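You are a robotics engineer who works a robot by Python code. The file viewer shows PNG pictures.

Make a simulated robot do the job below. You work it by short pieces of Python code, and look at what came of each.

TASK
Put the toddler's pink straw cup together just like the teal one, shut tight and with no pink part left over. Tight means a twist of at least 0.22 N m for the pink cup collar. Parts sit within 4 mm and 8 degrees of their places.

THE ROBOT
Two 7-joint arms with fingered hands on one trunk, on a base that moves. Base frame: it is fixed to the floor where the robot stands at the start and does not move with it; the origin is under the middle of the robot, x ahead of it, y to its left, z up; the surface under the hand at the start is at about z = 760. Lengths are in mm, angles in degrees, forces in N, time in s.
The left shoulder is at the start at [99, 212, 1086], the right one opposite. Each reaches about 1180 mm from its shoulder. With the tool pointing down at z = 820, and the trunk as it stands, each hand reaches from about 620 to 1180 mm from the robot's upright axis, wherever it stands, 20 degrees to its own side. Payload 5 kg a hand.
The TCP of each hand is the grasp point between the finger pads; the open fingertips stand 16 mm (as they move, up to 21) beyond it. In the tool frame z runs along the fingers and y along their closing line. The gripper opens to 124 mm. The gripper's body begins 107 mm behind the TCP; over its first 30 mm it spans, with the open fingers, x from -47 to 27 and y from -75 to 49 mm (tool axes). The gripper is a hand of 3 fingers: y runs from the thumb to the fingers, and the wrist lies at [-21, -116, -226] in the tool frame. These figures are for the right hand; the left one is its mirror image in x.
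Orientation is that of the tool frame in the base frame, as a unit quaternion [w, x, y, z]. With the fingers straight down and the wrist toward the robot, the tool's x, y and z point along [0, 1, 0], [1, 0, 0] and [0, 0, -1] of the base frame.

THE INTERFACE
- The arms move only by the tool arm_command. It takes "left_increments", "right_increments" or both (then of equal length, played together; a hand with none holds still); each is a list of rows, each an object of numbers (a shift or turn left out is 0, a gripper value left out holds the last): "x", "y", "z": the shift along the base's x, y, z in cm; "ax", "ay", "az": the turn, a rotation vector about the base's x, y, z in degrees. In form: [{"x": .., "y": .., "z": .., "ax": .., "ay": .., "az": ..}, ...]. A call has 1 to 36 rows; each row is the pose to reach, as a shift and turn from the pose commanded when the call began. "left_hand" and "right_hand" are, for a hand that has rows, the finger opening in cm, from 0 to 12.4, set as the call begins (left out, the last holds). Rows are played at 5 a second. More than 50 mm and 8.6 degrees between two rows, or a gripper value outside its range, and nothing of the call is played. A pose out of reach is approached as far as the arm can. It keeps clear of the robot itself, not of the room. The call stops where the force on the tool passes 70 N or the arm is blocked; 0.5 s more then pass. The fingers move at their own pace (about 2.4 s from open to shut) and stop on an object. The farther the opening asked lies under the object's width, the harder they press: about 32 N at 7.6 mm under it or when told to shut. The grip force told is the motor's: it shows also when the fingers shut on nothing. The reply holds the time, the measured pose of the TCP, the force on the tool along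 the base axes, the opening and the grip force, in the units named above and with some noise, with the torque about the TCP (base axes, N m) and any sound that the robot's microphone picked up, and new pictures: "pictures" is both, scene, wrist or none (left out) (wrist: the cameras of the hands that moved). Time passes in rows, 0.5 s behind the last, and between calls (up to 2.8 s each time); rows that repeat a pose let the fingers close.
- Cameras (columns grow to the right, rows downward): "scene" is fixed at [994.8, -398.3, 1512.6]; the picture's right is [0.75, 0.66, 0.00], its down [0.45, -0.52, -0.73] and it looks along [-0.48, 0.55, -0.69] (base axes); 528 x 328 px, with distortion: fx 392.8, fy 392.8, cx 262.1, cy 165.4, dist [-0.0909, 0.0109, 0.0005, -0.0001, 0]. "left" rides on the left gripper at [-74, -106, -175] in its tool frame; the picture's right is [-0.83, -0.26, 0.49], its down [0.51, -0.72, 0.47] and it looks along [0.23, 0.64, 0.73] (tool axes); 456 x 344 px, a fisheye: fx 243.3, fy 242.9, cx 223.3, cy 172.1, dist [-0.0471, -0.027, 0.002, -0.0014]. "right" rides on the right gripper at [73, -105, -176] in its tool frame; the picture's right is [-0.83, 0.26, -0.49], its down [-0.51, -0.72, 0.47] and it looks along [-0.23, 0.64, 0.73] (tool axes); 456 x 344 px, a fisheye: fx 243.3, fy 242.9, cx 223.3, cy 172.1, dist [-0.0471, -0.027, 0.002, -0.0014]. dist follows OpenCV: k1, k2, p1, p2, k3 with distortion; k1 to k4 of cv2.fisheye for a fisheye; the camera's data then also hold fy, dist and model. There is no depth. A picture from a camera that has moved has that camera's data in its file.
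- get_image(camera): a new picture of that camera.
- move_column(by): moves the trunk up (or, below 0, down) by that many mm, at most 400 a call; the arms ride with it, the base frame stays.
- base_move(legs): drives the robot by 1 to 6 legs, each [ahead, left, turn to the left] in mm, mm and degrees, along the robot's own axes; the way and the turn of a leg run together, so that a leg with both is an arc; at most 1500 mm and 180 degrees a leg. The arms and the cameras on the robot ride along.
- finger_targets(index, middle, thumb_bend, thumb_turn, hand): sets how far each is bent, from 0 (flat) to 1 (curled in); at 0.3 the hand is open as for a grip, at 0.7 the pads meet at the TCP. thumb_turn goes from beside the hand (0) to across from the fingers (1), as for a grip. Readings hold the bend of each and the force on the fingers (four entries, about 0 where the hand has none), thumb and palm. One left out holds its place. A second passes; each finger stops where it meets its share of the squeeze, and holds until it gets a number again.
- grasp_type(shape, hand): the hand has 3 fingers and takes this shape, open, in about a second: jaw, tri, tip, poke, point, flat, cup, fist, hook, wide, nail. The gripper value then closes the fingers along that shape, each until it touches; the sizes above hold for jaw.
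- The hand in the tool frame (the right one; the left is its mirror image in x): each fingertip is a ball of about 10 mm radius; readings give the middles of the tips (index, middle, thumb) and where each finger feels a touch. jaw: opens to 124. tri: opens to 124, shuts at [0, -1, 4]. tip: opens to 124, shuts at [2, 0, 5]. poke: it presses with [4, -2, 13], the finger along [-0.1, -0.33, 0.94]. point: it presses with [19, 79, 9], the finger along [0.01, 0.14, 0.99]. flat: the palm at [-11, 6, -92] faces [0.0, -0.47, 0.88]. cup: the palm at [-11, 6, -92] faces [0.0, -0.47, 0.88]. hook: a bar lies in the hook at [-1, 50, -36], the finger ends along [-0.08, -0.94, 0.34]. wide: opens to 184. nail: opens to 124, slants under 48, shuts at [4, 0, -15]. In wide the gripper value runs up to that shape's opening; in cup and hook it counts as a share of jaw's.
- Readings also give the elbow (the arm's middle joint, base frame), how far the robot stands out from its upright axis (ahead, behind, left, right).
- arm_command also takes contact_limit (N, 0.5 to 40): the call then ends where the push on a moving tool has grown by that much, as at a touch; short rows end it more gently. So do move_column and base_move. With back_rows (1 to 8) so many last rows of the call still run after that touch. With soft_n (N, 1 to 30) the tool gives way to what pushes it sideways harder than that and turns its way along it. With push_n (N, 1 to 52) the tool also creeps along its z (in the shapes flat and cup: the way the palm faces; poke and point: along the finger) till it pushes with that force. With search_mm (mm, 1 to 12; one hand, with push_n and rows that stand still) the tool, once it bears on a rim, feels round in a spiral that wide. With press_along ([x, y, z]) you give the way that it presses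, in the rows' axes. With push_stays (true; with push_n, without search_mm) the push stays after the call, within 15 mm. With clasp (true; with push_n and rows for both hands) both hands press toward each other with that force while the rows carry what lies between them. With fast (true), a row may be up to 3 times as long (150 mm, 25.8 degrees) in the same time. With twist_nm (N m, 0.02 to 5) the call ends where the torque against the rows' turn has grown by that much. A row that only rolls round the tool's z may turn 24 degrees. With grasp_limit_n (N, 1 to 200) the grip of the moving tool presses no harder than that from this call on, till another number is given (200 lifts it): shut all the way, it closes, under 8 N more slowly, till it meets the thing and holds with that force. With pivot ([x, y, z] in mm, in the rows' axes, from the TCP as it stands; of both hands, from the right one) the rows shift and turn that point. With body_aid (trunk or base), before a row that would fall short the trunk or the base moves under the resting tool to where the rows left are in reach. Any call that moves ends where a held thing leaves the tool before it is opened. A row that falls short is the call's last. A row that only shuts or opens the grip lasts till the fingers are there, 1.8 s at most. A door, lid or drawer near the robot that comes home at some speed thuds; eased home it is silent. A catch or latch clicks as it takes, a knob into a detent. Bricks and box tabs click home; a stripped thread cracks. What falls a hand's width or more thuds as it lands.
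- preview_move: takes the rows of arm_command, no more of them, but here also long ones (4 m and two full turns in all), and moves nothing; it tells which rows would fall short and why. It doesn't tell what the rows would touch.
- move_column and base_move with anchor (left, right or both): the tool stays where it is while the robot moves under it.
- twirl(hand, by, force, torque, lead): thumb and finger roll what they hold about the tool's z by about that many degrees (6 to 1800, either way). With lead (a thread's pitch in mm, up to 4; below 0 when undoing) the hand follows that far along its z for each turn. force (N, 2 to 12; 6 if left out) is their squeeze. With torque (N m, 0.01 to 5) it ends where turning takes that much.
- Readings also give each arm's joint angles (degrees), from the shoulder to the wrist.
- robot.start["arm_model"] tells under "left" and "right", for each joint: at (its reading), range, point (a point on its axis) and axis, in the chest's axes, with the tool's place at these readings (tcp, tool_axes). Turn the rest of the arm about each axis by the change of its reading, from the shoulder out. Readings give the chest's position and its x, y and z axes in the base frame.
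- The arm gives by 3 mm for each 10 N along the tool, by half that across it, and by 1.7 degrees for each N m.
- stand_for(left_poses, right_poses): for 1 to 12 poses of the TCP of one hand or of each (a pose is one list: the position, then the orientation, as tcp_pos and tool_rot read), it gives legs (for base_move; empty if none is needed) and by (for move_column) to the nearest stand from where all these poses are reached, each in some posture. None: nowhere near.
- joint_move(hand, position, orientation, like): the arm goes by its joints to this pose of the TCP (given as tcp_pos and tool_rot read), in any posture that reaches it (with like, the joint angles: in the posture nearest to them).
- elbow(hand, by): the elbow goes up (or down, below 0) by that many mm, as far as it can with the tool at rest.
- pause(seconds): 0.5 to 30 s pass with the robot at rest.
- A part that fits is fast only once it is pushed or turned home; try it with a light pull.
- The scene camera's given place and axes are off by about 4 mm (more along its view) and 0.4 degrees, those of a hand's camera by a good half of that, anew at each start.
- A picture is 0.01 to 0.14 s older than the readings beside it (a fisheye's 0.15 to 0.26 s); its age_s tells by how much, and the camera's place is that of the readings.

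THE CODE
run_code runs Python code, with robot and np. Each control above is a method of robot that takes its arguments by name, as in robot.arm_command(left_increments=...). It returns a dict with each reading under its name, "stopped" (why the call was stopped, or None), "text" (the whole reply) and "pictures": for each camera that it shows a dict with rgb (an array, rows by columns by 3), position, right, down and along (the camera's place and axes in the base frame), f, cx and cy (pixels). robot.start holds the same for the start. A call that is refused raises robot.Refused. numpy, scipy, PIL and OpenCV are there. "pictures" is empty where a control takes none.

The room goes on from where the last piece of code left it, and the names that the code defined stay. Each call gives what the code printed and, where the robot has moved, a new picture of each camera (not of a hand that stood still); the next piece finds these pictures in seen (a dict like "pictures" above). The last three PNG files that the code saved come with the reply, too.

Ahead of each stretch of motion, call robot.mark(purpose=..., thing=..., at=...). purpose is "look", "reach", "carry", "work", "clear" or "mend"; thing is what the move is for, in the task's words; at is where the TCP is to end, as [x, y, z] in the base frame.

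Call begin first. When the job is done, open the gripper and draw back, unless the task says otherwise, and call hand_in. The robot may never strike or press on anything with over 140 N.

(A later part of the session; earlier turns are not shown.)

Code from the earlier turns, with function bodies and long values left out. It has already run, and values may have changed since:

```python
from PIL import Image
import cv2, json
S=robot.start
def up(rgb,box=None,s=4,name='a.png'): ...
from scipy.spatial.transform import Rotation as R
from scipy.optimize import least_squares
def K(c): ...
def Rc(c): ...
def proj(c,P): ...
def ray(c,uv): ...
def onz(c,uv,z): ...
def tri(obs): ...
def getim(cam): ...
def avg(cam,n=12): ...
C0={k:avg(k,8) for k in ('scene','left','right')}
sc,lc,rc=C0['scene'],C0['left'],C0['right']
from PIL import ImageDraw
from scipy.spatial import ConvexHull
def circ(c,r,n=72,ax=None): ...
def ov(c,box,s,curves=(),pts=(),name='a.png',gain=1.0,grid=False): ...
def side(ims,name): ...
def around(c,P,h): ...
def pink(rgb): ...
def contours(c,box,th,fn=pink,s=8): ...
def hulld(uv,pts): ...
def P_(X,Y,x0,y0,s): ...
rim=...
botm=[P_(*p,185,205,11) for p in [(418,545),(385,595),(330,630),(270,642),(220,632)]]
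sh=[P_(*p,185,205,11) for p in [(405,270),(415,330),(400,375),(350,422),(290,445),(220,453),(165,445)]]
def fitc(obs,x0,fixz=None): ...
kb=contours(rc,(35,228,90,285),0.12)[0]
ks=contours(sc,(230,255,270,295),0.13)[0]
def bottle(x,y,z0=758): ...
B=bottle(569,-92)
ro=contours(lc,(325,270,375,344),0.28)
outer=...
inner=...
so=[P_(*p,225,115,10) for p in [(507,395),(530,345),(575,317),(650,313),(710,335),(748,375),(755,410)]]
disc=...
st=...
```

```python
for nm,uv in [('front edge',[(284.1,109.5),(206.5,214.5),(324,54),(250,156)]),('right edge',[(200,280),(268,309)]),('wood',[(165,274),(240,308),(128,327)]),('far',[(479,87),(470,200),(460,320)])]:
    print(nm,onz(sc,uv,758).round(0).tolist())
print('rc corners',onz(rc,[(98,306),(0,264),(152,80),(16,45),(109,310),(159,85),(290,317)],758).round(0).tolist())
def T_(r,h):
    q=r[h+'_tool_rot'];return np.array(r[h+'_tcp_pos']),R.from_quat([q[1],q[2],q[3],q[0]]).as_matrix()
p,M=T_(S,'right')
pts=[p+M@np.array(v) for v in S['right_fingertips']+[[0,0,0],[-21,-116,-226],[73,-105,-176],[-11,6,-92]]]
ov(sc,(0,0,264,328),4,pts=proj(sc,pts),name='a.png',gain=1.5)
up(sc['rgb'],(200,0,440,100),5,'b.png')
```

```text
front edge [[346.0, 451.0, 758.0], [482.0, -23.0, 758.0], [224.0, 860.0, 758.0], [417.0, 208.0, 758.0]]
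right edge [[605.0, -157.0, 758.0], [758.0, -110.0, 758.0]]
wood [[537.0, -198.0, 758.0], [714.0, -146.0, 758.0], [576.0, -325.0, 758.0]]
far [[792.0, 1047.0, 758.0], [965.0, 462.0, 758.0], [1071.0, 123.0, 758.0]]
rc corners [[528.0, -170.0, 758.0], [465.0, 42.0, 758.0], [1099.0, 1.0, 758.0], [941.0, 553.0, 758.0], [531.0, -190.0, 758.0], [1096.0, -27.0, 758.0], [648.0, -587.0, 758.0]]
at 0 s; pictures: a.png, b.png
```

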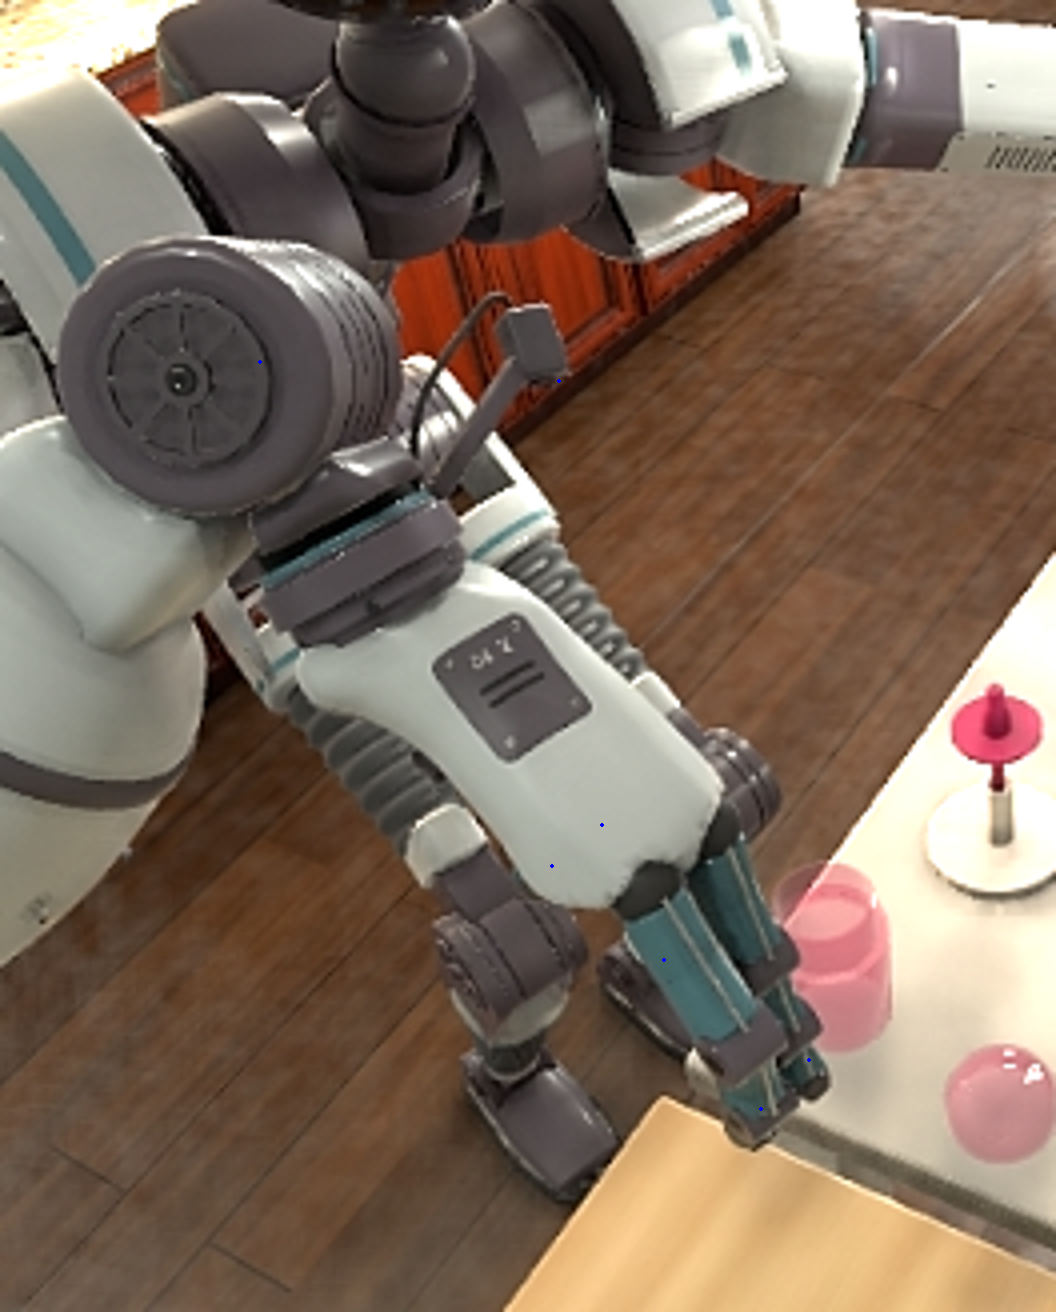

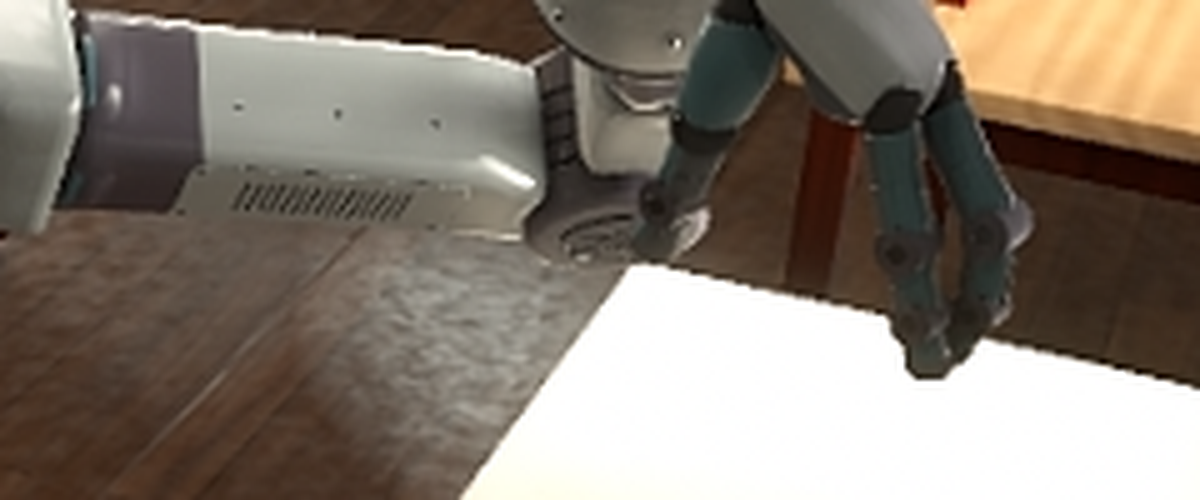

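```python
print('cabinet',onz(sc,[(200,52),(160,85),(130,108)],0).round(0).tolist())
AM=S['arm_model']
def rotm(ax,deg): return R.from_rotvec(np.array(ax,float)/np.linalg.norm(ax)*np.radians(deg)).as_matrix()
def chest(r): return np.array(r['chest position']),np.array(r['chest axes']).T
def fk(h,q,ch,links=False):
    m=AM[h];Rm=np.eye(3);t=np.zeros(3);L=[]
    for i in range(7):
        pt=np.array(m['point'][i]);L.append(ch[0]+ch[1]@(Rm@pt+t))
        Ri=rotm(m['axis'][i],q[i]-m['at'][i]);t=t+Rm@(pt-Ri@pt);Rm=Rm@Ri
    p=ch[0]+ch[1]@(Rm@np.array(m['tcp'])+t);M=ch[1]@Rm@np.array(m['tool_axes']).T
    return (p,M,L) if links else (p,M)
ch0=chest(S)
for h in ('left','right'):
    p,M,L=fk(h,AM[h]['at'],ch0,True);print(p.round(1),M.round(2).tolist(),[l.round(0).tolist() for l in L])
def ik(h,p,M,ch,q0,w=0.02,mid=0.0):
    rg=np.array(AM[h]['range']);q0=np.clip(np.array(q0,float),rg[:,0]+.6,rg[:,1]-.6)
    def res(q):
        pp,MM=fk(h,q,ch)
        u=(q-rg.mean(1))/(rg[:,1]-rg[:,0])*2
        return np.r_[pp-p,R.from_matrix(MM@M.T).as_rotvec()*300,w*(q-q0),mid*u**5]
    r=least_squares(res,q0,bounds=(rg[:,0]+.5,rg[:,1]-.5),max_nfev=60)
    return r.x,np.linalg.norm(r.fun[:6])
def Mdown(az):  # y (thumb->fingers) at azimuth az
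    return rotm([0,0,1],az)@np.array([[0,1,0],[1,0,0],[0,0,-1.]])
def Mside(h,az,tilt,flip=False):
    z=np.array([np.cos(np.radians(az))*np.cos(np.radians(tilt)),np.sin(np.radians(az))*np.cos(np.radians(tilt)),-np.sin(np.radians(tilt))])
    left=np.array([-np.sin(np.radians(az)),np.cos(np.radians(az)),0])
    y=left*(1 if h=='left' else -1)*(-1 if flip else 1)
    return np.c_[np.cross(y,z),y,z]
def quat(M):
    q=R.from_matrix(M).as_quat();return [float(q[3]),float(q[0]),float(q[1]),float(q[2])]
def pose(p,M): return [float(v) for v in p]+quat(M)
def chat(x,y,hd,dz=0):
    Z=rotm([0,0,1],hd);return (np.array([x,y,dz])+Z@ch0[0],Z@ch0[1])
rng=np.random.default_rng(0)
def allik(h,p,M,ch,n=10):
    rg=np.array(AM[h]['range']);out=[]
    for i in range(n):
        q,e=ik(h,np.array(p,float),M,ch,rng.uniform(rg[:,0],rg[:,1]),w=0.0,mid=1.0)
        if e<2 and all(np.abs(q-o).max()>20 for o in out): out.append(q)
    return out
for base in [(0,0,0),(-250,0,0)]:
    ch=chat(*base);print('base',base)
    for nm,h,p,M in [('ringpick','left',(442,324,800),Mside('left',-41,10)),('ringplace','left',(500,-102,792),Mside('left',10,-10,True)),('hold','right',(571,-90,795),Mside('right',35,10)),('straw','left',(551,59,875),Mdown(-20)),('collar','left',(662,395,780),Mdown(0))]:
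        for q in allik(h,p,M,ch): print(nm,q.round(0),'elbow',fk(h,q,ch,True)[2][3].round(0))
```

```text
cabinet [[-1333.0, 1483.0, 0.0], [-1175.0, 952.0, 0.0], [-1099.0, 639.0, 0.0]]
[ 633.3  332.7 1099.3] [[-0.0, 1.0, -0.0], [1.0, 0.0, 0.0], [0.0, 0.0, -1.0]] [[97.0, 128.0, 1087.0], [97.0, 212.0, 1087.0], [170.0, 330.0, 1050.0], [364.0, 599.0, 989.0], [432.0, 535.0, 1101.0], [517.0, 354.0, 1325.0], [551.0, 354.0, 1281.0]]
[ 651.7 -232.  1027.4] [[-0.0, 1.0, 0.0], [1.0, 0.0, -0.0], [-0.0, 0.0, -1.0]] [[97.0, -128.0, 1087.0], [97.0, -212.0, 1087.0], [176.0, -327.0, 1054.0], [387.0, -583.0, 997.0], [457.0, -488.0, 1083.0], [536.0, -253.0, 1253.0], [569.0, -253.0, 1209.0]]
base (0, 0, 0)
ringplace [ 30.  20. -59. 134. -66. -38. -36.] elbow [ 65. 344. 627.]
ringplace [ 67.  28. -94. 134. -65. -72. -17.] elbow [320. 407. 710.]
ringplace [   5.   -3.  -37.  134.   -8.  -11. -109.] elbow [-127.  165.  665.]
ringplace [ -8. -22. -28. 134.  61. -25. 171.] elbow [-184.   13.  752.]
ringplace [ 11.   4. -42. 134. -44. -16. -68.] elbow [-83. 224. 642.]
hold [-65. 139.  48. 143. 150. 111.  19.] elbow [ 462. -507.  987.]
hold [ 31.  37. -42. 143. -47. -67. 148.] elbow [  89. -483.  691.]
straw [123.  51. -85. 143.  56. -82.  73.] elbow [ 427.  560. 1074.]
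straw [-32. 131.  69. 143.  58. -68.  83.] elbow [ 419.  549. 1200.]
straw [ -32.  131.   69.  143. -122.   68.  -97.] elbow [ 419.  549. 1202.]
collar [  -4.  108.   21.  123. -126.   43. -115.] elbow [ 227.  663. 1188.]
collar [ 115.   82.  -89.  123. -126.   57. -128.] elbow [ 196.  681. 1068.]
collar [ 79. -22.  50. 123. 160. 109. 122.] elbow [425.  61. 770.]
collar [100.  82. -73. 123.  54. -58.  51.] elbow [ 193.  681. 1051.]
collar [  3. 119.   7. 123.  50. -33.  78.] elbow [ 257.  627. 1267.]
collar [  68.  -10.   37.  123.   -5. -113.  -39.] elbow [370. 151. 697.]
collar [  55.   14.   20.  123. -160.  109.  171.] elbow [278. 341. 661.]
base (-250, 0, 0)
ringpick [ 27.  10.  19. 127.  35. -42.  66.] elbow [-192.  306.  618.]
ringpick [ 105.   81. -108.  127.  -41.  -52. -157.] elbow [ -54.  679. 1037.]
ringpick [ 76.  81. -76. 127. 140.  49.  18.] elbow [ -76.  679. 1008.]
ringpick [ 48.  78. -46. 127. 142.  45.  11.] elbow [-103.  675.  971.]
ringpick [  28.    7.   21.  127. -143.   43. -117.] elbow [-185.  285.  614.]
ringplace [ 50.  13. -45. 113. 140.  27. 138.] elbow [-16. 292. 634.]
ringplace [ 60.  21. -58. 113. -48. -37. -23.] elbow [ 53. 354. 677.]
ringplace [ 47.   9. -41. 113. -36. -24. -50.] elbow [-38. 267. 624.]
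ringplace [ 92.  28. -94. 113. -48. -62.   5.] elbow [210. 408. 841.]
hold [ 44.   8. -17. 115. -24. -45. 114.] elbow [ -54. -265.  620.]
hold [ 56.  30. -39. 115. 151.  57. -35.] elbow [  19. -428.  695.]
hold [ 124.   39. -125.  115.  -15.  -82. -155.] elbow [ 238. -487. 1054.]
hold [ -53.  143.   51.  115.  -13.  -82. -152.] elbow [ 246. -477. 1072.]
straw [ -40.  140.   74.  106. -112.   56. -124.] elbow [ 226.  495. 1169.]
straw [119.  41. -79. 106.  60. -71.  47.] elbow [ 229.  499. 1045.]
straw [ 122.   41.  -83.  106. -119.   69. -131.] elbow [ 229.  501. 1065.]
straw [-41. 140.  75. 106.  68. -56.  55.] elbow [ 226.  496. 1166.]
straw [ 149.   37. -118.  106. -109.   48. -121.] elbow [ 222.  478. 1225.]
collar [143. -16. 127.  84. -70. -48. -82.] elbow [ 300.  106. 1205.]
collar [105.  55. -67.  84.  59. -61.  31.] elbow [136. 582. 988.]
collar [ 125.   56.  -99.   84. -111.   49. -142.] elbow [ 144.  588. 1077.]
collar [145. -15. 129.  84. 109.  46.  97.] elbow [ 299.  114. 1214.]
at 0 s; pictures: none, as the robot has not moved
```

```python
def ikc(h,p,M,ch,q0): return ik(h,np.array(p,float),M,ch,q0,w=0.05,mid=3.0)
def margin(h,q):
    rg=np.array(AM[h]['range']);return np.minimum(q-rg[:,0],rg[:,1]-q).min()
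for base in [(-250,0,0),(-330,0,0),(-330,-100,16)]:
    ch=chat(*base);print('base',base)
    q0,e=ikc('left',(571,-90,855),Mdown(-20),ch,[105,55,-67,84,59,-61,31])
    for sg in (1,-1):
        q=q0.copy()
        for a in range(-20,-20+sg*181,sg*20):
            q,e=ikc('left',(571,-90,855),Mdown(a),ch,q)
            if a%40==20 or e>2: print(a,q.round(0),round(e,1),fk('left',q,ch,True)[2][3].round(0))
            if e>2:break
L_=[pose((442,324,800),Mside('left',-41,10)),pose((500,-102,792),Mside('left',10,-10,True)),pose((551,59,875),Mdown(-20)),pose((662,395,780),Mdown(0)),pose((571,-90,855),Mdown(40)),pose((571,-90,855),Mdown(-100)),pose((680,-78,775),Mdown(-20))]
print(robot.stand_for(left_poses=L_,right_poses=[pose((571,-90,793),Mside('right',35,10))]))
```

```text
base (-250, 0, 0)
-20 [114.  23. -75.  96.  51. -77.  51.] 0.0 [ 293.  368. 1001.]
20 [122.  16. -85.  93.  49. -97.  93.] 0.0 [ 316.  310. 1054.]
60 [ 136.    5. -104.   79.   75. -104.  131.] 0.0 [ 321.  221. 1159.]
100 [ 141.   -6. -120.   59.  106. -107.  156.] 0.1 [ 308.  131. 1194.]
140 [ 140.  -18. -146.   32.  147. -113.  171.] 16.7 [ 291.   45. 1163.]
-20 [114.  23. -75.  96.  51. -77.  51.] 0.0 [ 293.  368. 1001.]
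-60 [112.  24. -70.  88.  76. -66.   0.] 0.0 [286. 378. 987.]
-100 [112.  17. -65.  72.  98. -80. -50.] 0.0 [303. 323. 984.]
-140 [ 119.    7.  -75.   51.  113. -100.  -92.] 0.1 [ 324.  237. 1039.]
-180 [ 129.   -5. -101.   35.  125. -114. -137.] 0.2 [ 321.  138. 1104.]
base (-330, 0, 0)
-20 [115.  19. -74.  82.  53. -72.  42.] 0.0 [ 225.  332. 1007.]
20 [119.  12. -81.  78.  45. -92.  83.] 0.0 [ 240.  276. 1037.]
60 [ 130.    1.  -97.   62.   64. -104.  118.] 0.0 [ 246.  186. 1111.]
100 [ 132.  -14. -112.   31.   90. -112.  139.] 0.1 [ 223.   65. 1120.]
120 [ 131.  -22. -142.   13.  124. -114.  146.] 12.9 [ 202.    9. 1096.]
-20 [115.  19. -74.  82.  53. -72.  42.] 0.0 [ 225.  332. 1007.]
-60 [113.  18. -67.  72.  78. -67. -11.] 0.0 [223. 326. 991.]
-100 [115.   8. -63.  49.  98. -84. -63.] 0.0 [ 239.  249. 1010.]
-140 [ 124.  -11.  -72.   10.  104. -107. -115.] 12.2 [ 231.   90. 1084.]
base (-330, -100, 16)
-20 [116.   6. -75.  73.  58. -68.  31.] 0.0 [ 156.  275. 1012.]
20 [119.   0. -81.  72.  45. -86.  74.] 0.0 [ 172.  228. 1036.]
60 [ 126.  -11.  -92.   55.   56. -101.  107.] 0.0 [ 185.  137. 1089.]
100 [ 126.  -22.  -91.   31.   63. -114.  131.] 17.4 [ 176.   41. 1085.]
-20 [116.   6. -75.  73.  58. -68.  31.] 0.0 [ 156.  275. 1012.]
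-60 [114.   3. -67.  60.  83. -68. -25.] 0.0 [ 161.  251. 1000.]
-100 [120. -12. -66.  25. 101. -89. -80.] 0.2 [ 184.  132. 1055.]
-120 [ 124.  -20.  -69.    9.  104.  -99. -104.] 22.0 [ 181.   67. 1084.]
{'stopped': None, 'text': 'legs: []\nby: 100.0', 'legs': [], 'by': 100.0, 'pictures': {}}
at 0 s; pictures: scene
```

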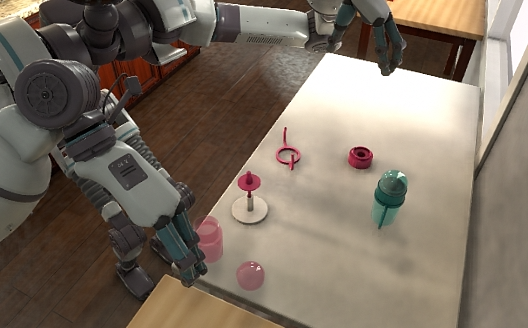

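```python
from scipy.spatial.transform import Slerp
from scipy.interpolate import CubicSpline, PchipInterpolator
def rowof(p0,M0,p,M):
    d=(np.array(p)-p0)/10;rv=np.degrees(R.from_matrix(M@M0.T).as_rotvec())
    return dict(x=float(d[0]),y=float(d[1]),z=float(d[2]),ax=float(rv[0]),ay=float(rv[1]),az=float(rv[2]))
def ang(A,B): return np.degrees(np.linalg.norm(R.from_matrix(A@B.T).as_rotvec()))
def slerp(A,B,t): return R.from_rotvec(R.from_matrix(B@A.T).as_rotvec()*t).as_matrix()@A
p0,M0=T_(S,'left');sh_=np.array([250,0,0.])
Mp=Mside('left',-41,10);Mq=Mside('left',32,-10,True)
print(ang(M0,Mp),ang(Mp,Mq))
axf=np.array([np.cos(np.radians(-4.5)),np.sin(np.radians(-4.5)),0])
for sg in (1,-1): print(sg,(rotm(axf,sg*90)@Mp).round(2).tolist())
Bp=np.array([442,324,800.])
path=[(p0+(Bp-70*Mp[:,2]+sh_-p0)*t,slerp(M0,Mp,t)) for t in (.25,.5,.75,1)]+[(Bp+sh_,Mp),(Bp+sh_+[0,0,100],Mp)]
for t,pp in [(.25,(410,220,980)),(.5,(410,100,1000)),(.75,(440,-30,960)),(1,(510,-128,880))]:
    path.append((np.array(pp)+sh_,rotm(axf,180*t)@Mp))
path.append((np.array([510,-128,792])+sh_,Mq))
print(ang(path[-2][1],Mq))
r=robot.preview_move(left_increments=[rowof(p0,M0,*a) for a in path]);print(r)
```

```text
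91.61507647316665 180.0
1 [[-0.06, 0.59, 0.8], [0.99, -0.05, 0.11], [0.1, 0.8, -0.59]]
-1 [[-0.22, 0.59, 0.78], [-0.97, -0.05, -0.24], [-0.1, -0.8, 0.59]]
7.478646056623124e-15
{'stopped': None, 'text': 'left hand would fall short: row 7, 8, 9, 10 (row 7: joint 4 at its end (1 is at the shoulder); short by 52.0 mm and 18.0 degrees; another posture of the arm reaches the last pose; with body_aid the robot looks for a place from which the rows are in reach)\nleft fingertips at the last pose, as now bent (base frame): [[802.0, -185.0, 784.0], [799.0, -186.0, 808.0], [723.0, -65.0, 792.0]]', 'left hand would fall short': 'row 7, 8, 9, 10 (row 7: joint 4 at its end (1 is at the shoulder); short by 52.0 mm and 18.0 degrees; another posture of the arm reaches the last pose; with body_aid the robot looks for a place from which the rows are in reach)', 'left fingertips at the last pose, as now bent (base frame)': [[802.0, -185.0, 784.0], [799.0, -186.0, 808.0], [723.0, -65.0, 792.0]], 'pictures': {}}
at 0 s; pictures: scene
```

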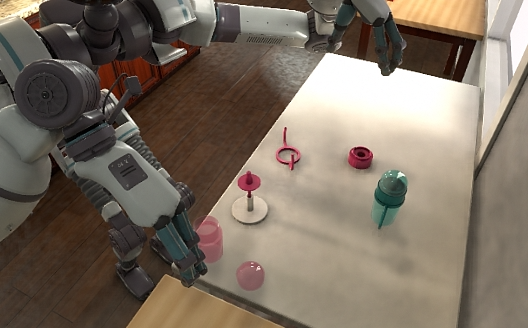

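```python
sh_=np.array([280,0,0.])
path=[(p0+(Bp-70*Mp[:,2]+sh_-p0)*t,slerp(M0,Mp,t)) for t in (.25,.5,.75,1)]+[(Bp+sh_,Mp),(Bp+sh_+[0,0,60],Mp)]
for t,pp in [(.1,(455,310,895)),(.25,(475,285,915)),(.5,(490,240,935)),(.75,(490,170,955)),(.95,(480,70,965)),(1,(490,-50,940)),(1,(510,-128,880))]:
    path.append((np.array(pp)+sh_,rotm(axf,180*t)@Mp))
path.append((np.array([510,-128,792])+sh_,Mq))
r=robot.preview_move(left_increments=[rowof(p0,M0,*a) for a in path]);print(r['text'])
q=np.array(AM['left']['at'])
for p,M in path:
    q,e=ikc('left',p,M,ch0,q);print(q.round(0),round(e,1),(fk('left',q,ch0,True)[2][3]-sh_).round(0))
```

```text
every row is in reach
left fingertips at the last pose, as now bent (base frame): [[832.0, -185.0, 784.0], [829.0, -186.0, 808.0], [753.0, -65.0, 792.0]]
[ 70.  62.  -1. 130.  65. -92.  55.] 0.1 [-27. 633. 919.]
[ 45.  47.  19. 134.  54. -80.  60.] 0.1 [-101.  568.  776.]
[ 32.  28.  25. 134.  45. -64.  62.] 0.0 [-178.  449.  670.]
[ 26.  11.  26. 128.  44. -44.  61.] 0.0 [-231.  320.  622.]
[ 32.   7.  19. 124.  35. -43.  62.] 0.0 [-184.  286.  613.]
[ 36.   9.  20. 129.  32. -51.  68.] 0.0 [-151.  299.  616.]
[ 40.  14.  15. 131.  23. -54.  63.] 0.0 [-120.  337.  628.]
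[ 44.  20.   6. 132.  10. -55.  51.] 0.0 [-86. 380. 648.]
[ 52.  29. -12. 133.  -9. -57.  30.] 0.0 [-37. 434. 688.]
[ 62.  32. -32. 132. -24. -62.   1.] 0.0 [ 25. 450. 726.]
[ 72.  28. -50. 129. -33. -68. -27.] 0.0 [ 88. 412. 745.]
[ 75.  16. -59. 119. -41. -70. -34.] 0.0 [124. 313. 733.]
[ 74.   8. -64. 106. -49. -68. -27.] 0.0 [125. 249. 721.]
[ 71.   9. -67. 100. -57. -65. -17.] 0.0 [ 99. 258. 701.]
at 0 s; pictures: scene
```

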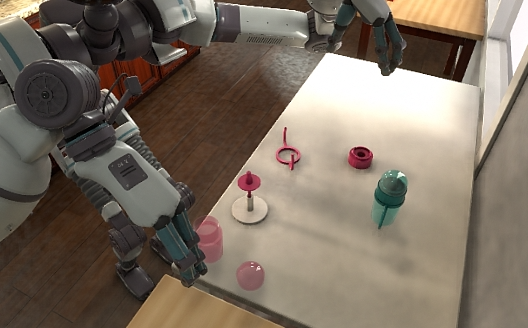

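```python
robot.mark(purpose='reach',thing='pink handle ring (working stand)',at=[355,332,1099])
r=robot.base_move(legs=[[-280,0,0]]);print(r['text']);LAST=r
C1={k:avg(k,8) for k in ('scene','left','right')}
```

```text
t: 2.6
left_tcp_pos: [351.3, 335.3, 1098.1]
left_tool_rot: [0.001, 0.705, 0.709, -0.001]
left_contact_force: [0.2, -0.3, -0.4]
left_torque: [0.01, 0.03, 0.01]
left_width: 123.5
left_grasp_force: 0.2
left_shape: jaw
left_bend: [0.3, 0.3, 0.3, 0.97]
left_finger forces: [0.0, 0.0, 0.1, 0.1, 0.0, 0.0]
left_fingertips: [[-8.3, 71.1, 4.2], [16.2, 71.4, 5.0], [0.8, -71.8, 2.0]]
left_joint angles: [99.1, 55.3, -18.9, 123.0, 68.3, -115.2, 41.7]
left_elbow: [80.6, 598.7, 987.0]
right_tcp_pos: [372.5, -229.7, 1026.1]
right_tool_rot: [0.0, 0.706, 0.708, 0.0]
right_contact_force: [0.5, 0.0, -0.1]
right_torque: [0.02, 0.01, -0.02]
right_width: 123.8
right_grasp_force: 0.0
right_shape: jaw
right_bend: [0.3, 0.3, 0.3, 0.97]
right_finger forces: [0.0, 0.0, 0.0, 0.0, 0.0, 0.0]
right_fingertips: [[8.9, 70.8, 4.4], [-15.9, 72.6, 5.0], [-0.3, -71.7, 2.2]]
right_joint angles: [103.6, 53.5, -37.9, 127.7, -116.1, 107.1, -125.3]
right_elbow: [109.9, -581.1, 996.1]
trunk travel left (down, up): [-275.0, 289.0]
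robot x, y, heading: [-282.8, -2.3, 0.4]
stands out: [750.0, 297.0, 696.0, 677.0]
chest position: [-199.0, -0.5, 1095.9]
chest axes: [[0.8071, 0.0034, -0.5905], [-0.0043, 1.0, 0.0], [0.5905, 0.0025, 0.8071]]
at 3 s; pictures: scene, right, left
```

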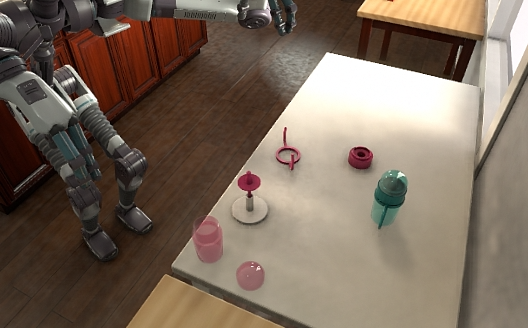

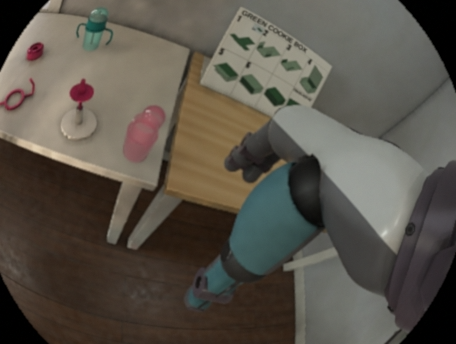

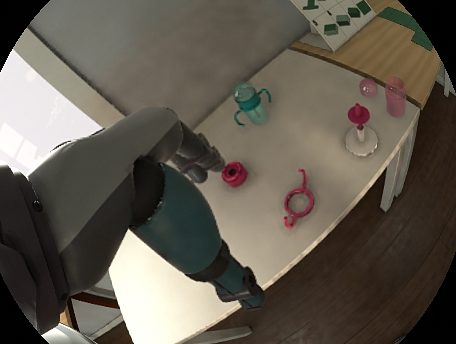

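```python
def sd_cyl(rho,z,r,z0,z1,ri=None):
    a=rho-r if ri is None else np.abs(rho-(r+ri)/2)-(r-ri)/2
    b=np.abs(z-(z0+z1)/2)-(z1-z0)/2
    return np.minimum(np.maximum(a,b),0)+np.hypot(np.maximum(a,0),np.maximum(b,0))
def sd_seg(P,a,b):
    a=np.array(a,float);b=np.array(b,float);t=np.clip(((P-a)@(b-a))/((b-a)@(b-a)),0,1)
    return np.linalg.norm(P-a-t[...,None]*(b-a),axis=-1)
def sd_poly(rho,z,prof):  # convex profile of revolution, listed bottom to top as (r,z)
    V=np.array([(-50,prof[0][1])]+list(prof)+[(-50,prof[-1][1])],float);P=np.stack([rho,z],-1)
    d=np.full(rho.shape,1e9);ins=np.ones(rho.shape,bool)
    for a,b in zip(V[:-1],V[1:]):
        d=np.minimum(d,sd_seg(P,a,b));e=b-a;ins&=(e[0]*(z-a[1])-e[1]*(rho-a[0]))>=0
    return np.where(ins,-d,d)
G=dict(tz=758.,
 ring_x=495.,ring_y=277.,ring_a=-41.,ring_ro=35.5,ring_ri=28.3,ring_t=6.,h1r=56.,h1z=5.,h2r=70.,h2z=18.,h3r=72.,h3z=45.,h4r=65.,h4z=63.,rod=3.5,
 st_x=551.,st_y=59.,disc_z=99.,disc_r=27.5,sp_h=33.,sp_r=8.,
 col_x=662.,col_y=395.,col_r=32.,col_h=27.,col_r2=25.,col_h2=33.,
 bot_x=571.,bot_y=-90.,bot_r0=29.,bot_r=31.5,bot_hs=68.,bot_rn=25.5,bot_h=102.,
 cap_x=680.,cap_y=-78.,cap_r=28.,cap_h=42.,cap_h0=15.)
def sd_ring(L,g):
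    rho=np.hypot(L[...,0],L[...,1]);d=sd_cyl(rho,L[...,2],g['ring_ro'],0,g['ring_t'],g['ring_ri'])
    Q=L.copy();Q[...,0]=np.abs(Q[...,0])
    V=[(g['ring_ro'],0,g['ring_t']/2)]+[(g[f'h{i}r'],0,g[f'h{i}z']) for i in (1,2,3,4)]
    for a,b in zip(V[:-1],V[1:]): d=np.minimum(d,sd_seg(Q,a,b)-g['rod'])
    return d
def sd_straw(L,g): # origin: disc middle
    rho=np.hypot(L[...,0],L[...,1]);z=L[...,2]
    return np.minimum(sd_cyl(rho,z,g['disc_r'],-1.5,1.5),sd_poly(rho,z,[(g['sp_r'],0),(g['sp_r']-1,g['sp_h']*.4),(5,g['sp_h']*.7),(4.5,g['sp_h'])]))
def sd_col(L,g):
    rho=np.hypot(L[...,0],L[...,1]);z=L[...,2]
    return np.minimum(sd_cyl(rho,z,g['col_r'],0,g['col_h']),sd_cyl(rho,z,g['col_r2'],0,g['col_h2']))
def sd_bot(L,g):
    rho=np.hypot(L[...,0],L[...,1]);z=L[...,2]
    return np.minimum(sd_poly(rho,z,[(g['bot_r0'],0),(g['bot_r'],8),(g['bot_r'],g['bot_hs']),(g['bot_rn'],g['bot_hs']+6)]),sd_cyl(rho,z,g['bot_rn'],10,g['bot_h']))
def sd_cap(L,g):
    rho=np.hypot(L[...,0],L[...,1]);z=L[...,2];t=np.radians([0,20,40,60,80])
    return sd_poly(rho,z,[(g['cap_r'],0)]+[(g['cap_r']*np.cos(a),g['cap_h0']+(g['cap_h']-g['cap_h0'])*np.sin(a)) for a in t])
SD=dict(ring=sd_ring,straw=sd_straw,col=sd_col,bot=sd_bot,cap=sd_cap)
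RAD=dict(ring=90,straw=40,col=50,bot=75,cap=45);MID=dict(ring=25,straw=10,col=15,bot=50,cap=20)
def home(o,g):
    I=np.eye(3)
    if o=='ring': return np.array([g['ring_x'],g['ring_y'],g['tz']]),rotm([0,0,1],g['ring_a'])
    if o=='straw': return np.array([g['st_x'],g['st_y'],g['tz']+g['disc_z']]),I
    return np.array([g[o+'_x'],g[o+'_y'],g['tz']]),I
CAL={k:np.zeros(6) for k in ('scene','left','right')}
def cor(c,name,cal=None):
    e=(CAL if cal is None else cal)[name];A=Rc(c);U,_,Vt=np.linalg.svd(A);A=U@Vt
    d=dict(c);d['position']=c['position']+e[:3]@A;B=R.from_rotvec(np.radians(e[3:])).as_matrix()@A
    d['right'],d['down'],d['along']=B;return d
def raysd(c,uv,o,g,pm,step=1.5):
    p,M=pm;d=ray(c,uv)@M;o0=(c['position']-p)@M
    t0=d@(np.array([0,0,MID[o]])-o0);ts=t0[:,None]+np.arange(-RAD[o],RAD[o],step)
    D=SD[o](o0+d[:,None,:]*ts[...,None],g);i=D.argmin(1);k=np.arange(len(d))
    tb=ts[k,i];ts2=tb[:,None]+np.linspace(-step,step,9)
    D2=SD[o](o0+d[:,None,:]*ts2[...,None],g)
    return D2.min(1)*c['f']/tb   # pixels
def edges(c,o,pm,th,g=None,gate=4,n=70,fn=pink):
    g=g or G;cen=pm[0]+pm[1]@[0,0,MID[o]];h=int(RAD[o]*c['f']/np.linalg.norm(cen-c['position'])*1.25+6)
    b=around(c,cen,h);H,W=c['rgb'].shape[:2];b=(max(b[0],0),max(b[1],0),min(b[2],W),min(b[3],H))
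    if b[2]-b[0]<6 or b[3]-b[1]<6: return np.zeros((0,2)),b
    cs=contours(c,b,th,fn)
    if not cs: return np.zeros((0,2)),b
    uv=np.vstack(cs);uv=uv[(uv[:,0]>b[0]+1)&(uv[:,0]<b[2]-2)&(uv[:,1]>b[1]+1)&(uv[:,1]<b[3]-2)]
    uv=uv[::max(1,len(uv)//(3*n))]
    uv=uv[np.abs(raysd(c,uv,o,g,pm))<gate]
    return uv[np.linspace(0,len(uv)-1,min(n,len(uv))).astype(int)] if len(uv) else uv,b
def silh(c,o,pm,b,g=None,s=2):
    us,vs=np.meshgrid(np.arange(b[0],b[2],1/s),np.arange(b[1],b[3],1/s));uv=np.c_[us.ravel(),vs.ravel()]
    D=np.concatenate([raysd(c,uv[i:i+3000],o,g or G,pm,3.0) for i in range(0,len(uv),3000)]).reshape(us.shape).astype(np.float32)
    Dm=cv2.resize(D,None,fx=4,fy=4,interpolation=cv2.INTER_LINEAR)
    cs,_=cv2.findContours((Dm<0).astype(np.uint8),cv2.RETR_LIST,cv2.CHAIN_APPROX_NONE)
    return (np.vstack([k[::5,0,:] for k in cs])+.5-2)/(4*s)+np.array(b[:2]) if cs else np.zeros((0,2))
def tile(ims,name,W=1500):
    rows=[[]];x=0
    for i in ims:
        if x+i.width>W and rows[-1]: rows.append([]);x=0
        rows[-1].append(i);x+=i.width
    o=Image.new('RGB',(W,sum(max(i.height for i in r) for r in rows)));y=0
    for r in rows:
        x=0
        for i in r:o.paste(i,(x,y));x+=i.width
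        y+=max(i.height for i in r)
    o.save(name)
VIEWS=[('scene',C1['scene']),('left',C0['left']),('left',C1['left']),('right',C0['right']),('right',C1['right'])]
TH=dict(ring=.24,straw=.26,col=.26,bot=.125,cap=.12)
ims=[];OBS=[]
for o in SD:
    for nm,c in VIEWS:
        if o in('ring','col') and c is C0['right']: continue
        uv,b=edges(c,o,home(o,G),TH[o],n=110 if o=='ring' else 50)
        if len(uv)>15:
            OBS.append([o,nm,c,uv,b]);ims.append(ov(c,b,max(1,290//max(b[2]-b[0],b[3]-b[1])),pts=uv,name=None))
tile(ims,'a.png');print([(i,o[0],o[1]) for i,o in enumerate(OBS)])
```

```text
Traceback (most recent call last):
  File "code12", line 91, in <module>
    uv,b=edges(c,o,home(o,G),TH[o],n=110 if o=='ring' else 50)
         ~~~~~^^^^^^^^^^^^^^^^^^^^^^^^^^^^^^^^^^^^^^^^^^^^^^^^
  File "code12", line 66, in edges
    uv=uv[np.abs(raysd(c,uv,o,g,pm))<gate]
                 ~~~~~^^^^^^^^^^^^^
  File "code12", line 52, in raysd
    p,M=pm;d=ray(c,uv)@M;o0=(c['position']-p)@M
             ~~~^^^^^^
  File "code2", line 21, in ray
    n=n.reshape(-1,2); d=np.c_[n,np.ones(len(n))]@Rc(c)
      ^^^^^^^^^
AttributeError: 'NoneType' object has no attribute 'reshape'
at 3 s; pictures: none, as the robot has not moved
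```

```python
_rs=raysd
def raysd(c,uv,o,g,pm,step=1.5):
    return np.zeros(0) if len(uv)==0 else _rs(c,uv,o,g,pm,step)
ims=[];OBS=[]
for o in SD:
    for nm,c in VIEWS:
        if o in('ring','col') and c is C0['right']: continue
        uv,b=edges(c,o,home(o,G),TH[o],n=110 if o=='ring' else 50)
        if len(uv)>15:
            OBS.append([o,nm,c,uv,b]);ims.append(ov(c,b,max(1,290//max(b[2]-b[0],b[3]-b[1])),pts=uv,name=None))
tile(ims,'a.png');print([(i,o[0],o[1]) for i,o in enumerate(OBS)])
```

```text
[(0, 'ring', 'scene'), (1, 'ring', 'left'), (2, 'ring', 'left'), (3, 'ring', 'right'), (4, 'straw', 'scene'), (5, 'straw', 'left'), (6, 'straw', 'left'), (7, 'straw', 'right'), (8, 'col', 'scene'), (9, 'col', 'left'), (10, 'col', 'left'), (11, 'col', 'right'), (12, 'bot', 'scene'), (13, 'bot', 'left'), (14, 'bot', 'left'), (15, 'bot', 'right'), (16, 'bot', 'right'), (17, 'cap', 'scene'), (18, 'cap', 'left'), (19, 'cap', 'left'), (20, 'cap', 'right'), (21, 'cap', 'right')]
at 3 s; pictures: a.png
```

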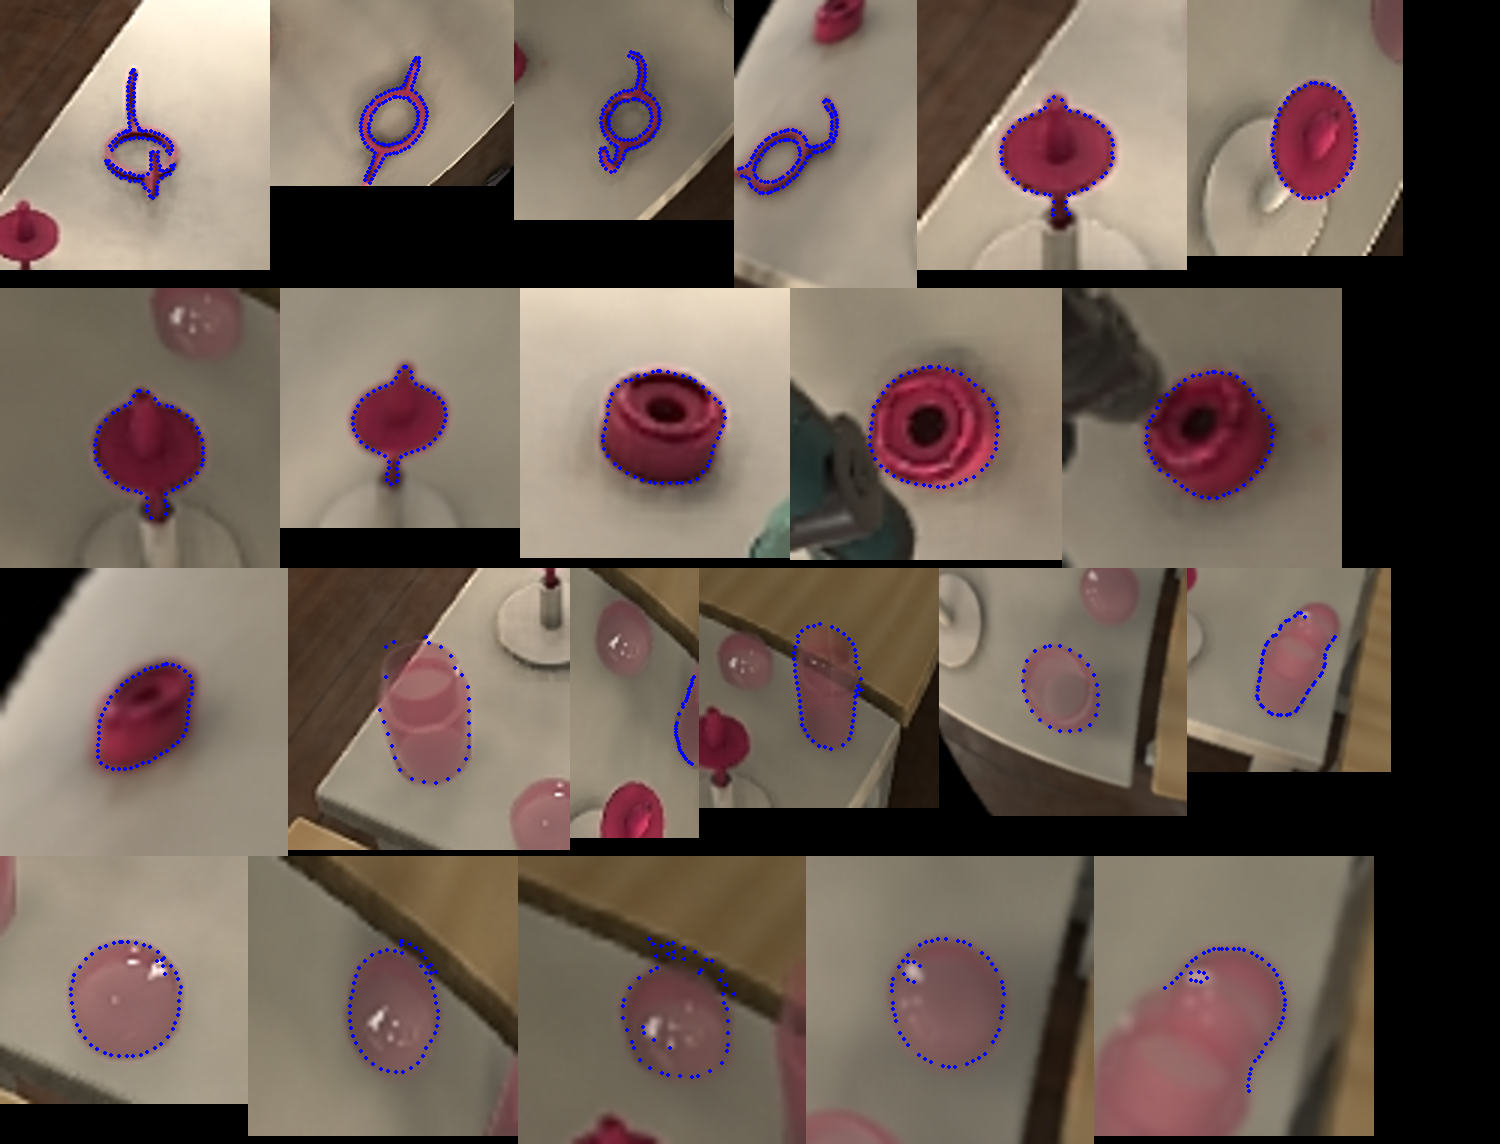

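```python
def mag(rgb):
    a=rgb.astype(float); return (a[...,0]+a[...,2])/2-a[...,1]
def edges2(c,o,pm,gate=3,n=70,g=None,frac=.5):
    g=g or G;cen=pm[0]+pm[1]@[0,0,MID[o]];h=int(RAD[o]*c['f']/np.linalg.norm(cen-c['position'])*1.25+6)
    b=around(c,cen,h);H,W=c['rgb'].shape[:2];b=(max(b[0],0),max(b[1],0),min(b[2],W),min(b[3],H))
    if b[2]-b[0]<6 or b[3]-b[1]<6: return np.zeros((0,2)),b
    st=max(1,h//30);us,vs=np.meshgrid(np.arange(b[0],b[2],st),np.arange(b[1],b[3],st));uv=np.c_[us.ravel(),vs.ravel()]
    D=raysd(c,uv,o,g,pm,4.0);m=mag(c['rgb'])[uv[:,1],uv[:,0]]
    if (D<0).sum()<5: return np.zeros((0,2)),b
    lo=np.median(m[(D>2)&(D<12)]);hi=np.percentile(m[D<0],70 if o=='ring' else 45)
    return edges(c,o,pm,lo+frac*(hi-lo),g,gate,n,mag)
def addobs(nm,c,objs,gate=3,pms=None):
    out=[]
    for o in objs:
        pm=pms[o] if pms and o in pms else home(o,G)
        uv,b=edges2(cor(c,nm),o,pm,gate,n=100 if o=='ring' else 50)
        if len(uv)>15: out.append([o,nm,c,uv,b])
    return out
G0=dict(G)
def bundle(OBS,keys=None,cams=('scene','left','right'),it=6):
    import scipy.sparse as sp
    keys=list(keys or G);nk=len(keys);x=np.r_[[G[k] for k in keys],np.concatenate([CAL[k] for k in cams]) if cams else [],np.zeros(len(OBS))]
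    pre=dict(ring=('ring','h1','h2','h3','h4','rod','tz'),straw=('st_','disc','sp_','tz'),col=('col','tz'),bot=('bot','tz'),cap=('cap','tz'))
    sig=np.r_[[30 if k[-2:] in('_x','_y') else 4 for k in keys],np.concatenate([[4,4,6,.4,.4,.4] if k=='scene' else [2.3,2.3,3,.25,.25,.25] for k in cams]) if cams else [],np.full(len(OBS),.25)]
    mu=np.r_[[G0[k] for k in keys],np.zeros(len(x)-nk)]
    def un(x):
        g=dict(G);g.update(zip(keys,x[:nk]));cal=dict(CAL);cal.update({k:x[nk+6*i:nk+6*i+6] for i,k in enumerate(cams)});return g,cal
    def r1(x,j):
        g,cal=un(x);o,nm,c,uv,b=OBS[j][:5];return raysd(cor(c,nm,cal),uv,o,g,home(o,g),3.0)-x[nk+6*len(cams)+j]
    for _ in range(it):
        H=np.diag(1/sig**2);gr=(x-mu)/sig**2;rms=[]
        for j,(o,nm,*_r) in enumerate(OBS):
            idx=[i for i,k in enumerate(keys) if k.startswith(pre[o])]+([nk+6*cams.index(nm)+i for i in range(6)] if nm in cams else [])+[nk+6*len(cams)+j]
            r0=r1(x,j);J=np.zeros((len(r0),len(idx)))
            for a,i in enumerate(idx):
                e=.02 if sig[i]<1 else .2;y=x.copy();y[i]+=e;J[:,a]=(r1(y,j)-r0)/e
            w=1/(1+(r0/.6)**2)/1.0**2
            H[np.ix_(idx,idx)]+=J.T@(J*w[:,None]);gr[idx]+=J.T@(w*r0);rms.append(round(float(np.median(np.abs(r0))),2))
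        x=x-np.linalg.solve(H,gr)
    g,cal=un(x);G.update(g);CAL.update(cal);sd=np.sqrt(np.diag(np.linalg.inv(H)))
    print(' '.join(f'{k}={G[k]:.1f}({s:.1f})' for k,s in zip(keys,sd)));print({k:v.round(2).tolist() for k,v in CAL.items()});print('med',rms)
import time;t=time.time()
def collect(gate):
    O=[]
    for nm,c in VIEWS: O+=addobs(nm,c,[o for o in SD if not(c is C0['right'] and o in('ring','col','straw'))],gate)
    return O
OBS=collect(4);bundle(OBS,it=5);OBS=collect(2);bundle(OBS,it=5);print(time.time()-t)
def show(O,name='a.png',sz=290,pms=None):
    tile([ov(c,b,max(1,sz//max(b[2]-b[0],b[3]-b[1])),pts=silh(cor(c,nm),o,pms[o] if pms and o in pms else home(o,G),b,s=1),name=None) for o,nm,c,uv,b in O],name)
show(OBS)
```

```text
tz=760.6(1.3) ring_x=498.6(0.8) ring_y=278.3(1.0) ring_a=-42.0(0.3) ring_ro=35.5(0.4) ring_ri=26.7(0.4) ring_t=7.9(0.7) h1r=55.7(2.7) h1z=4.5(1.6) h2r=72.3(2.4) h2z=18.7(2.9) h3r=74.6(2.1) h3z=45.6(3.3) h4r=62.3(1.2) h4z=60.8(1.8) rod=4.2(0.4) st_x=552.8(0.7) st_y=59.4(1.0) disc_z=98.9(0.7) disc_r=26.9(0.3) sp_h=32.7(1.3) sp_r=7.7(1.4) col_x=663.3(0.9) col_y=395.5(1.1) col_r=32.5(0.4) col_h=26.7(0.8) col_r2=25.9(1.8) col_h2=32.6(1.4) bot_x=571.5(0.8) bot_y=-91.7(1.0) bot_r0=26.6(0.7) bot_r=30.9(0.4) bot_hs=75.8(1.8) bot_rn=26.3(0.5) bot_h=101.2(0.9) cap_x=681.3(0.8) cap_y=-78.3(1.0) cap_r=29.4(0.4) cap_h=38.4(1.7) cap_h0=14.3(1.7)
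{'scene': [0.81, -1.37, 8.19, 0.07, -0.03, 0.0], 'left': [-1.15, -0.18, 1.19, -0.23, 0.2, 0.07], 'right': [1.44, 2.76, 0.41, -0.07, -0.28, -0.13]}
med [0.14, 0.14, 0.15, 0.43, 0.17, 0.14, 0.11, 0.2, 0.3, 0.12, 0.21, 0.17, 0.11, 0.2, 0.18, 0.65, 0.12, 0.2, 0.29, 0.2, 0.65, 0.16]
tz=760.7(1.3) ring_x=499.2(0.9) ring_y=278.8(1.0) ring_a=-42.1(0.3) ring_ro=35.4(0.4) ring_ri=26.9(0.4) ring_t=7.7(0.6) h1r=54.9(2.5) h1z=3.9(1.6) h2r=72.4(1.9) h2z=20.4(2.8) h3r=72.7(2.1) h3z=46.0(3.3) h4r=62.0(1.1) h4z=61.5(2.0) rod=4.1(0.4) st_x=553.3(0.9) st_y=60.1(1.0) disc_z=99.3(0.6) disc_r=26.5(0.3) sp_h=32.7(0.4) sp_r=8.4(0.9) col_x=663.9(1.0) col_y=395.9(1.1) col_r=32.6(0.4) col_h=26.7(0.8) col_r2=25.9(1.6) col_h2=32.8(1.2) bot_x=571.9(0.9) bot_y=-91.3(1.0) bot_r0=26.3(0.7) bot_r=30.6(0.4) bot_hs=75.5(2.0) bot_rn=26.0(0.5) bot_h=101.1(0.8) cap_x=681.6(0.9) cap_y=-77.8(1.0) cap_r=29.5(0.4) cap_h=38.3(1.6) cap_h0=14.0(1.8)
{'scene': [1.4, -2.02, 8.28, 0.1, -0.04, -0.0], 'left': [-1.18, -0.18, 1.47, -0.25, 0.24, 0.06], 'right': [1.28, 2.57, 0.6, -0.06, -0.26, -0.18]}
med [0.13, 0.06, 0.15, 0.43, 0.15, 0.15, 0.1, 0.2, 0.34, 0.11, 0.17, 0.13, 0.11, 0.2, 0.19, 0.56, 0.12, 0.14, 0.14, 0.18, 0.61, 0.15]
13.385957956314087
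at 3 s; pictures: a.png
```

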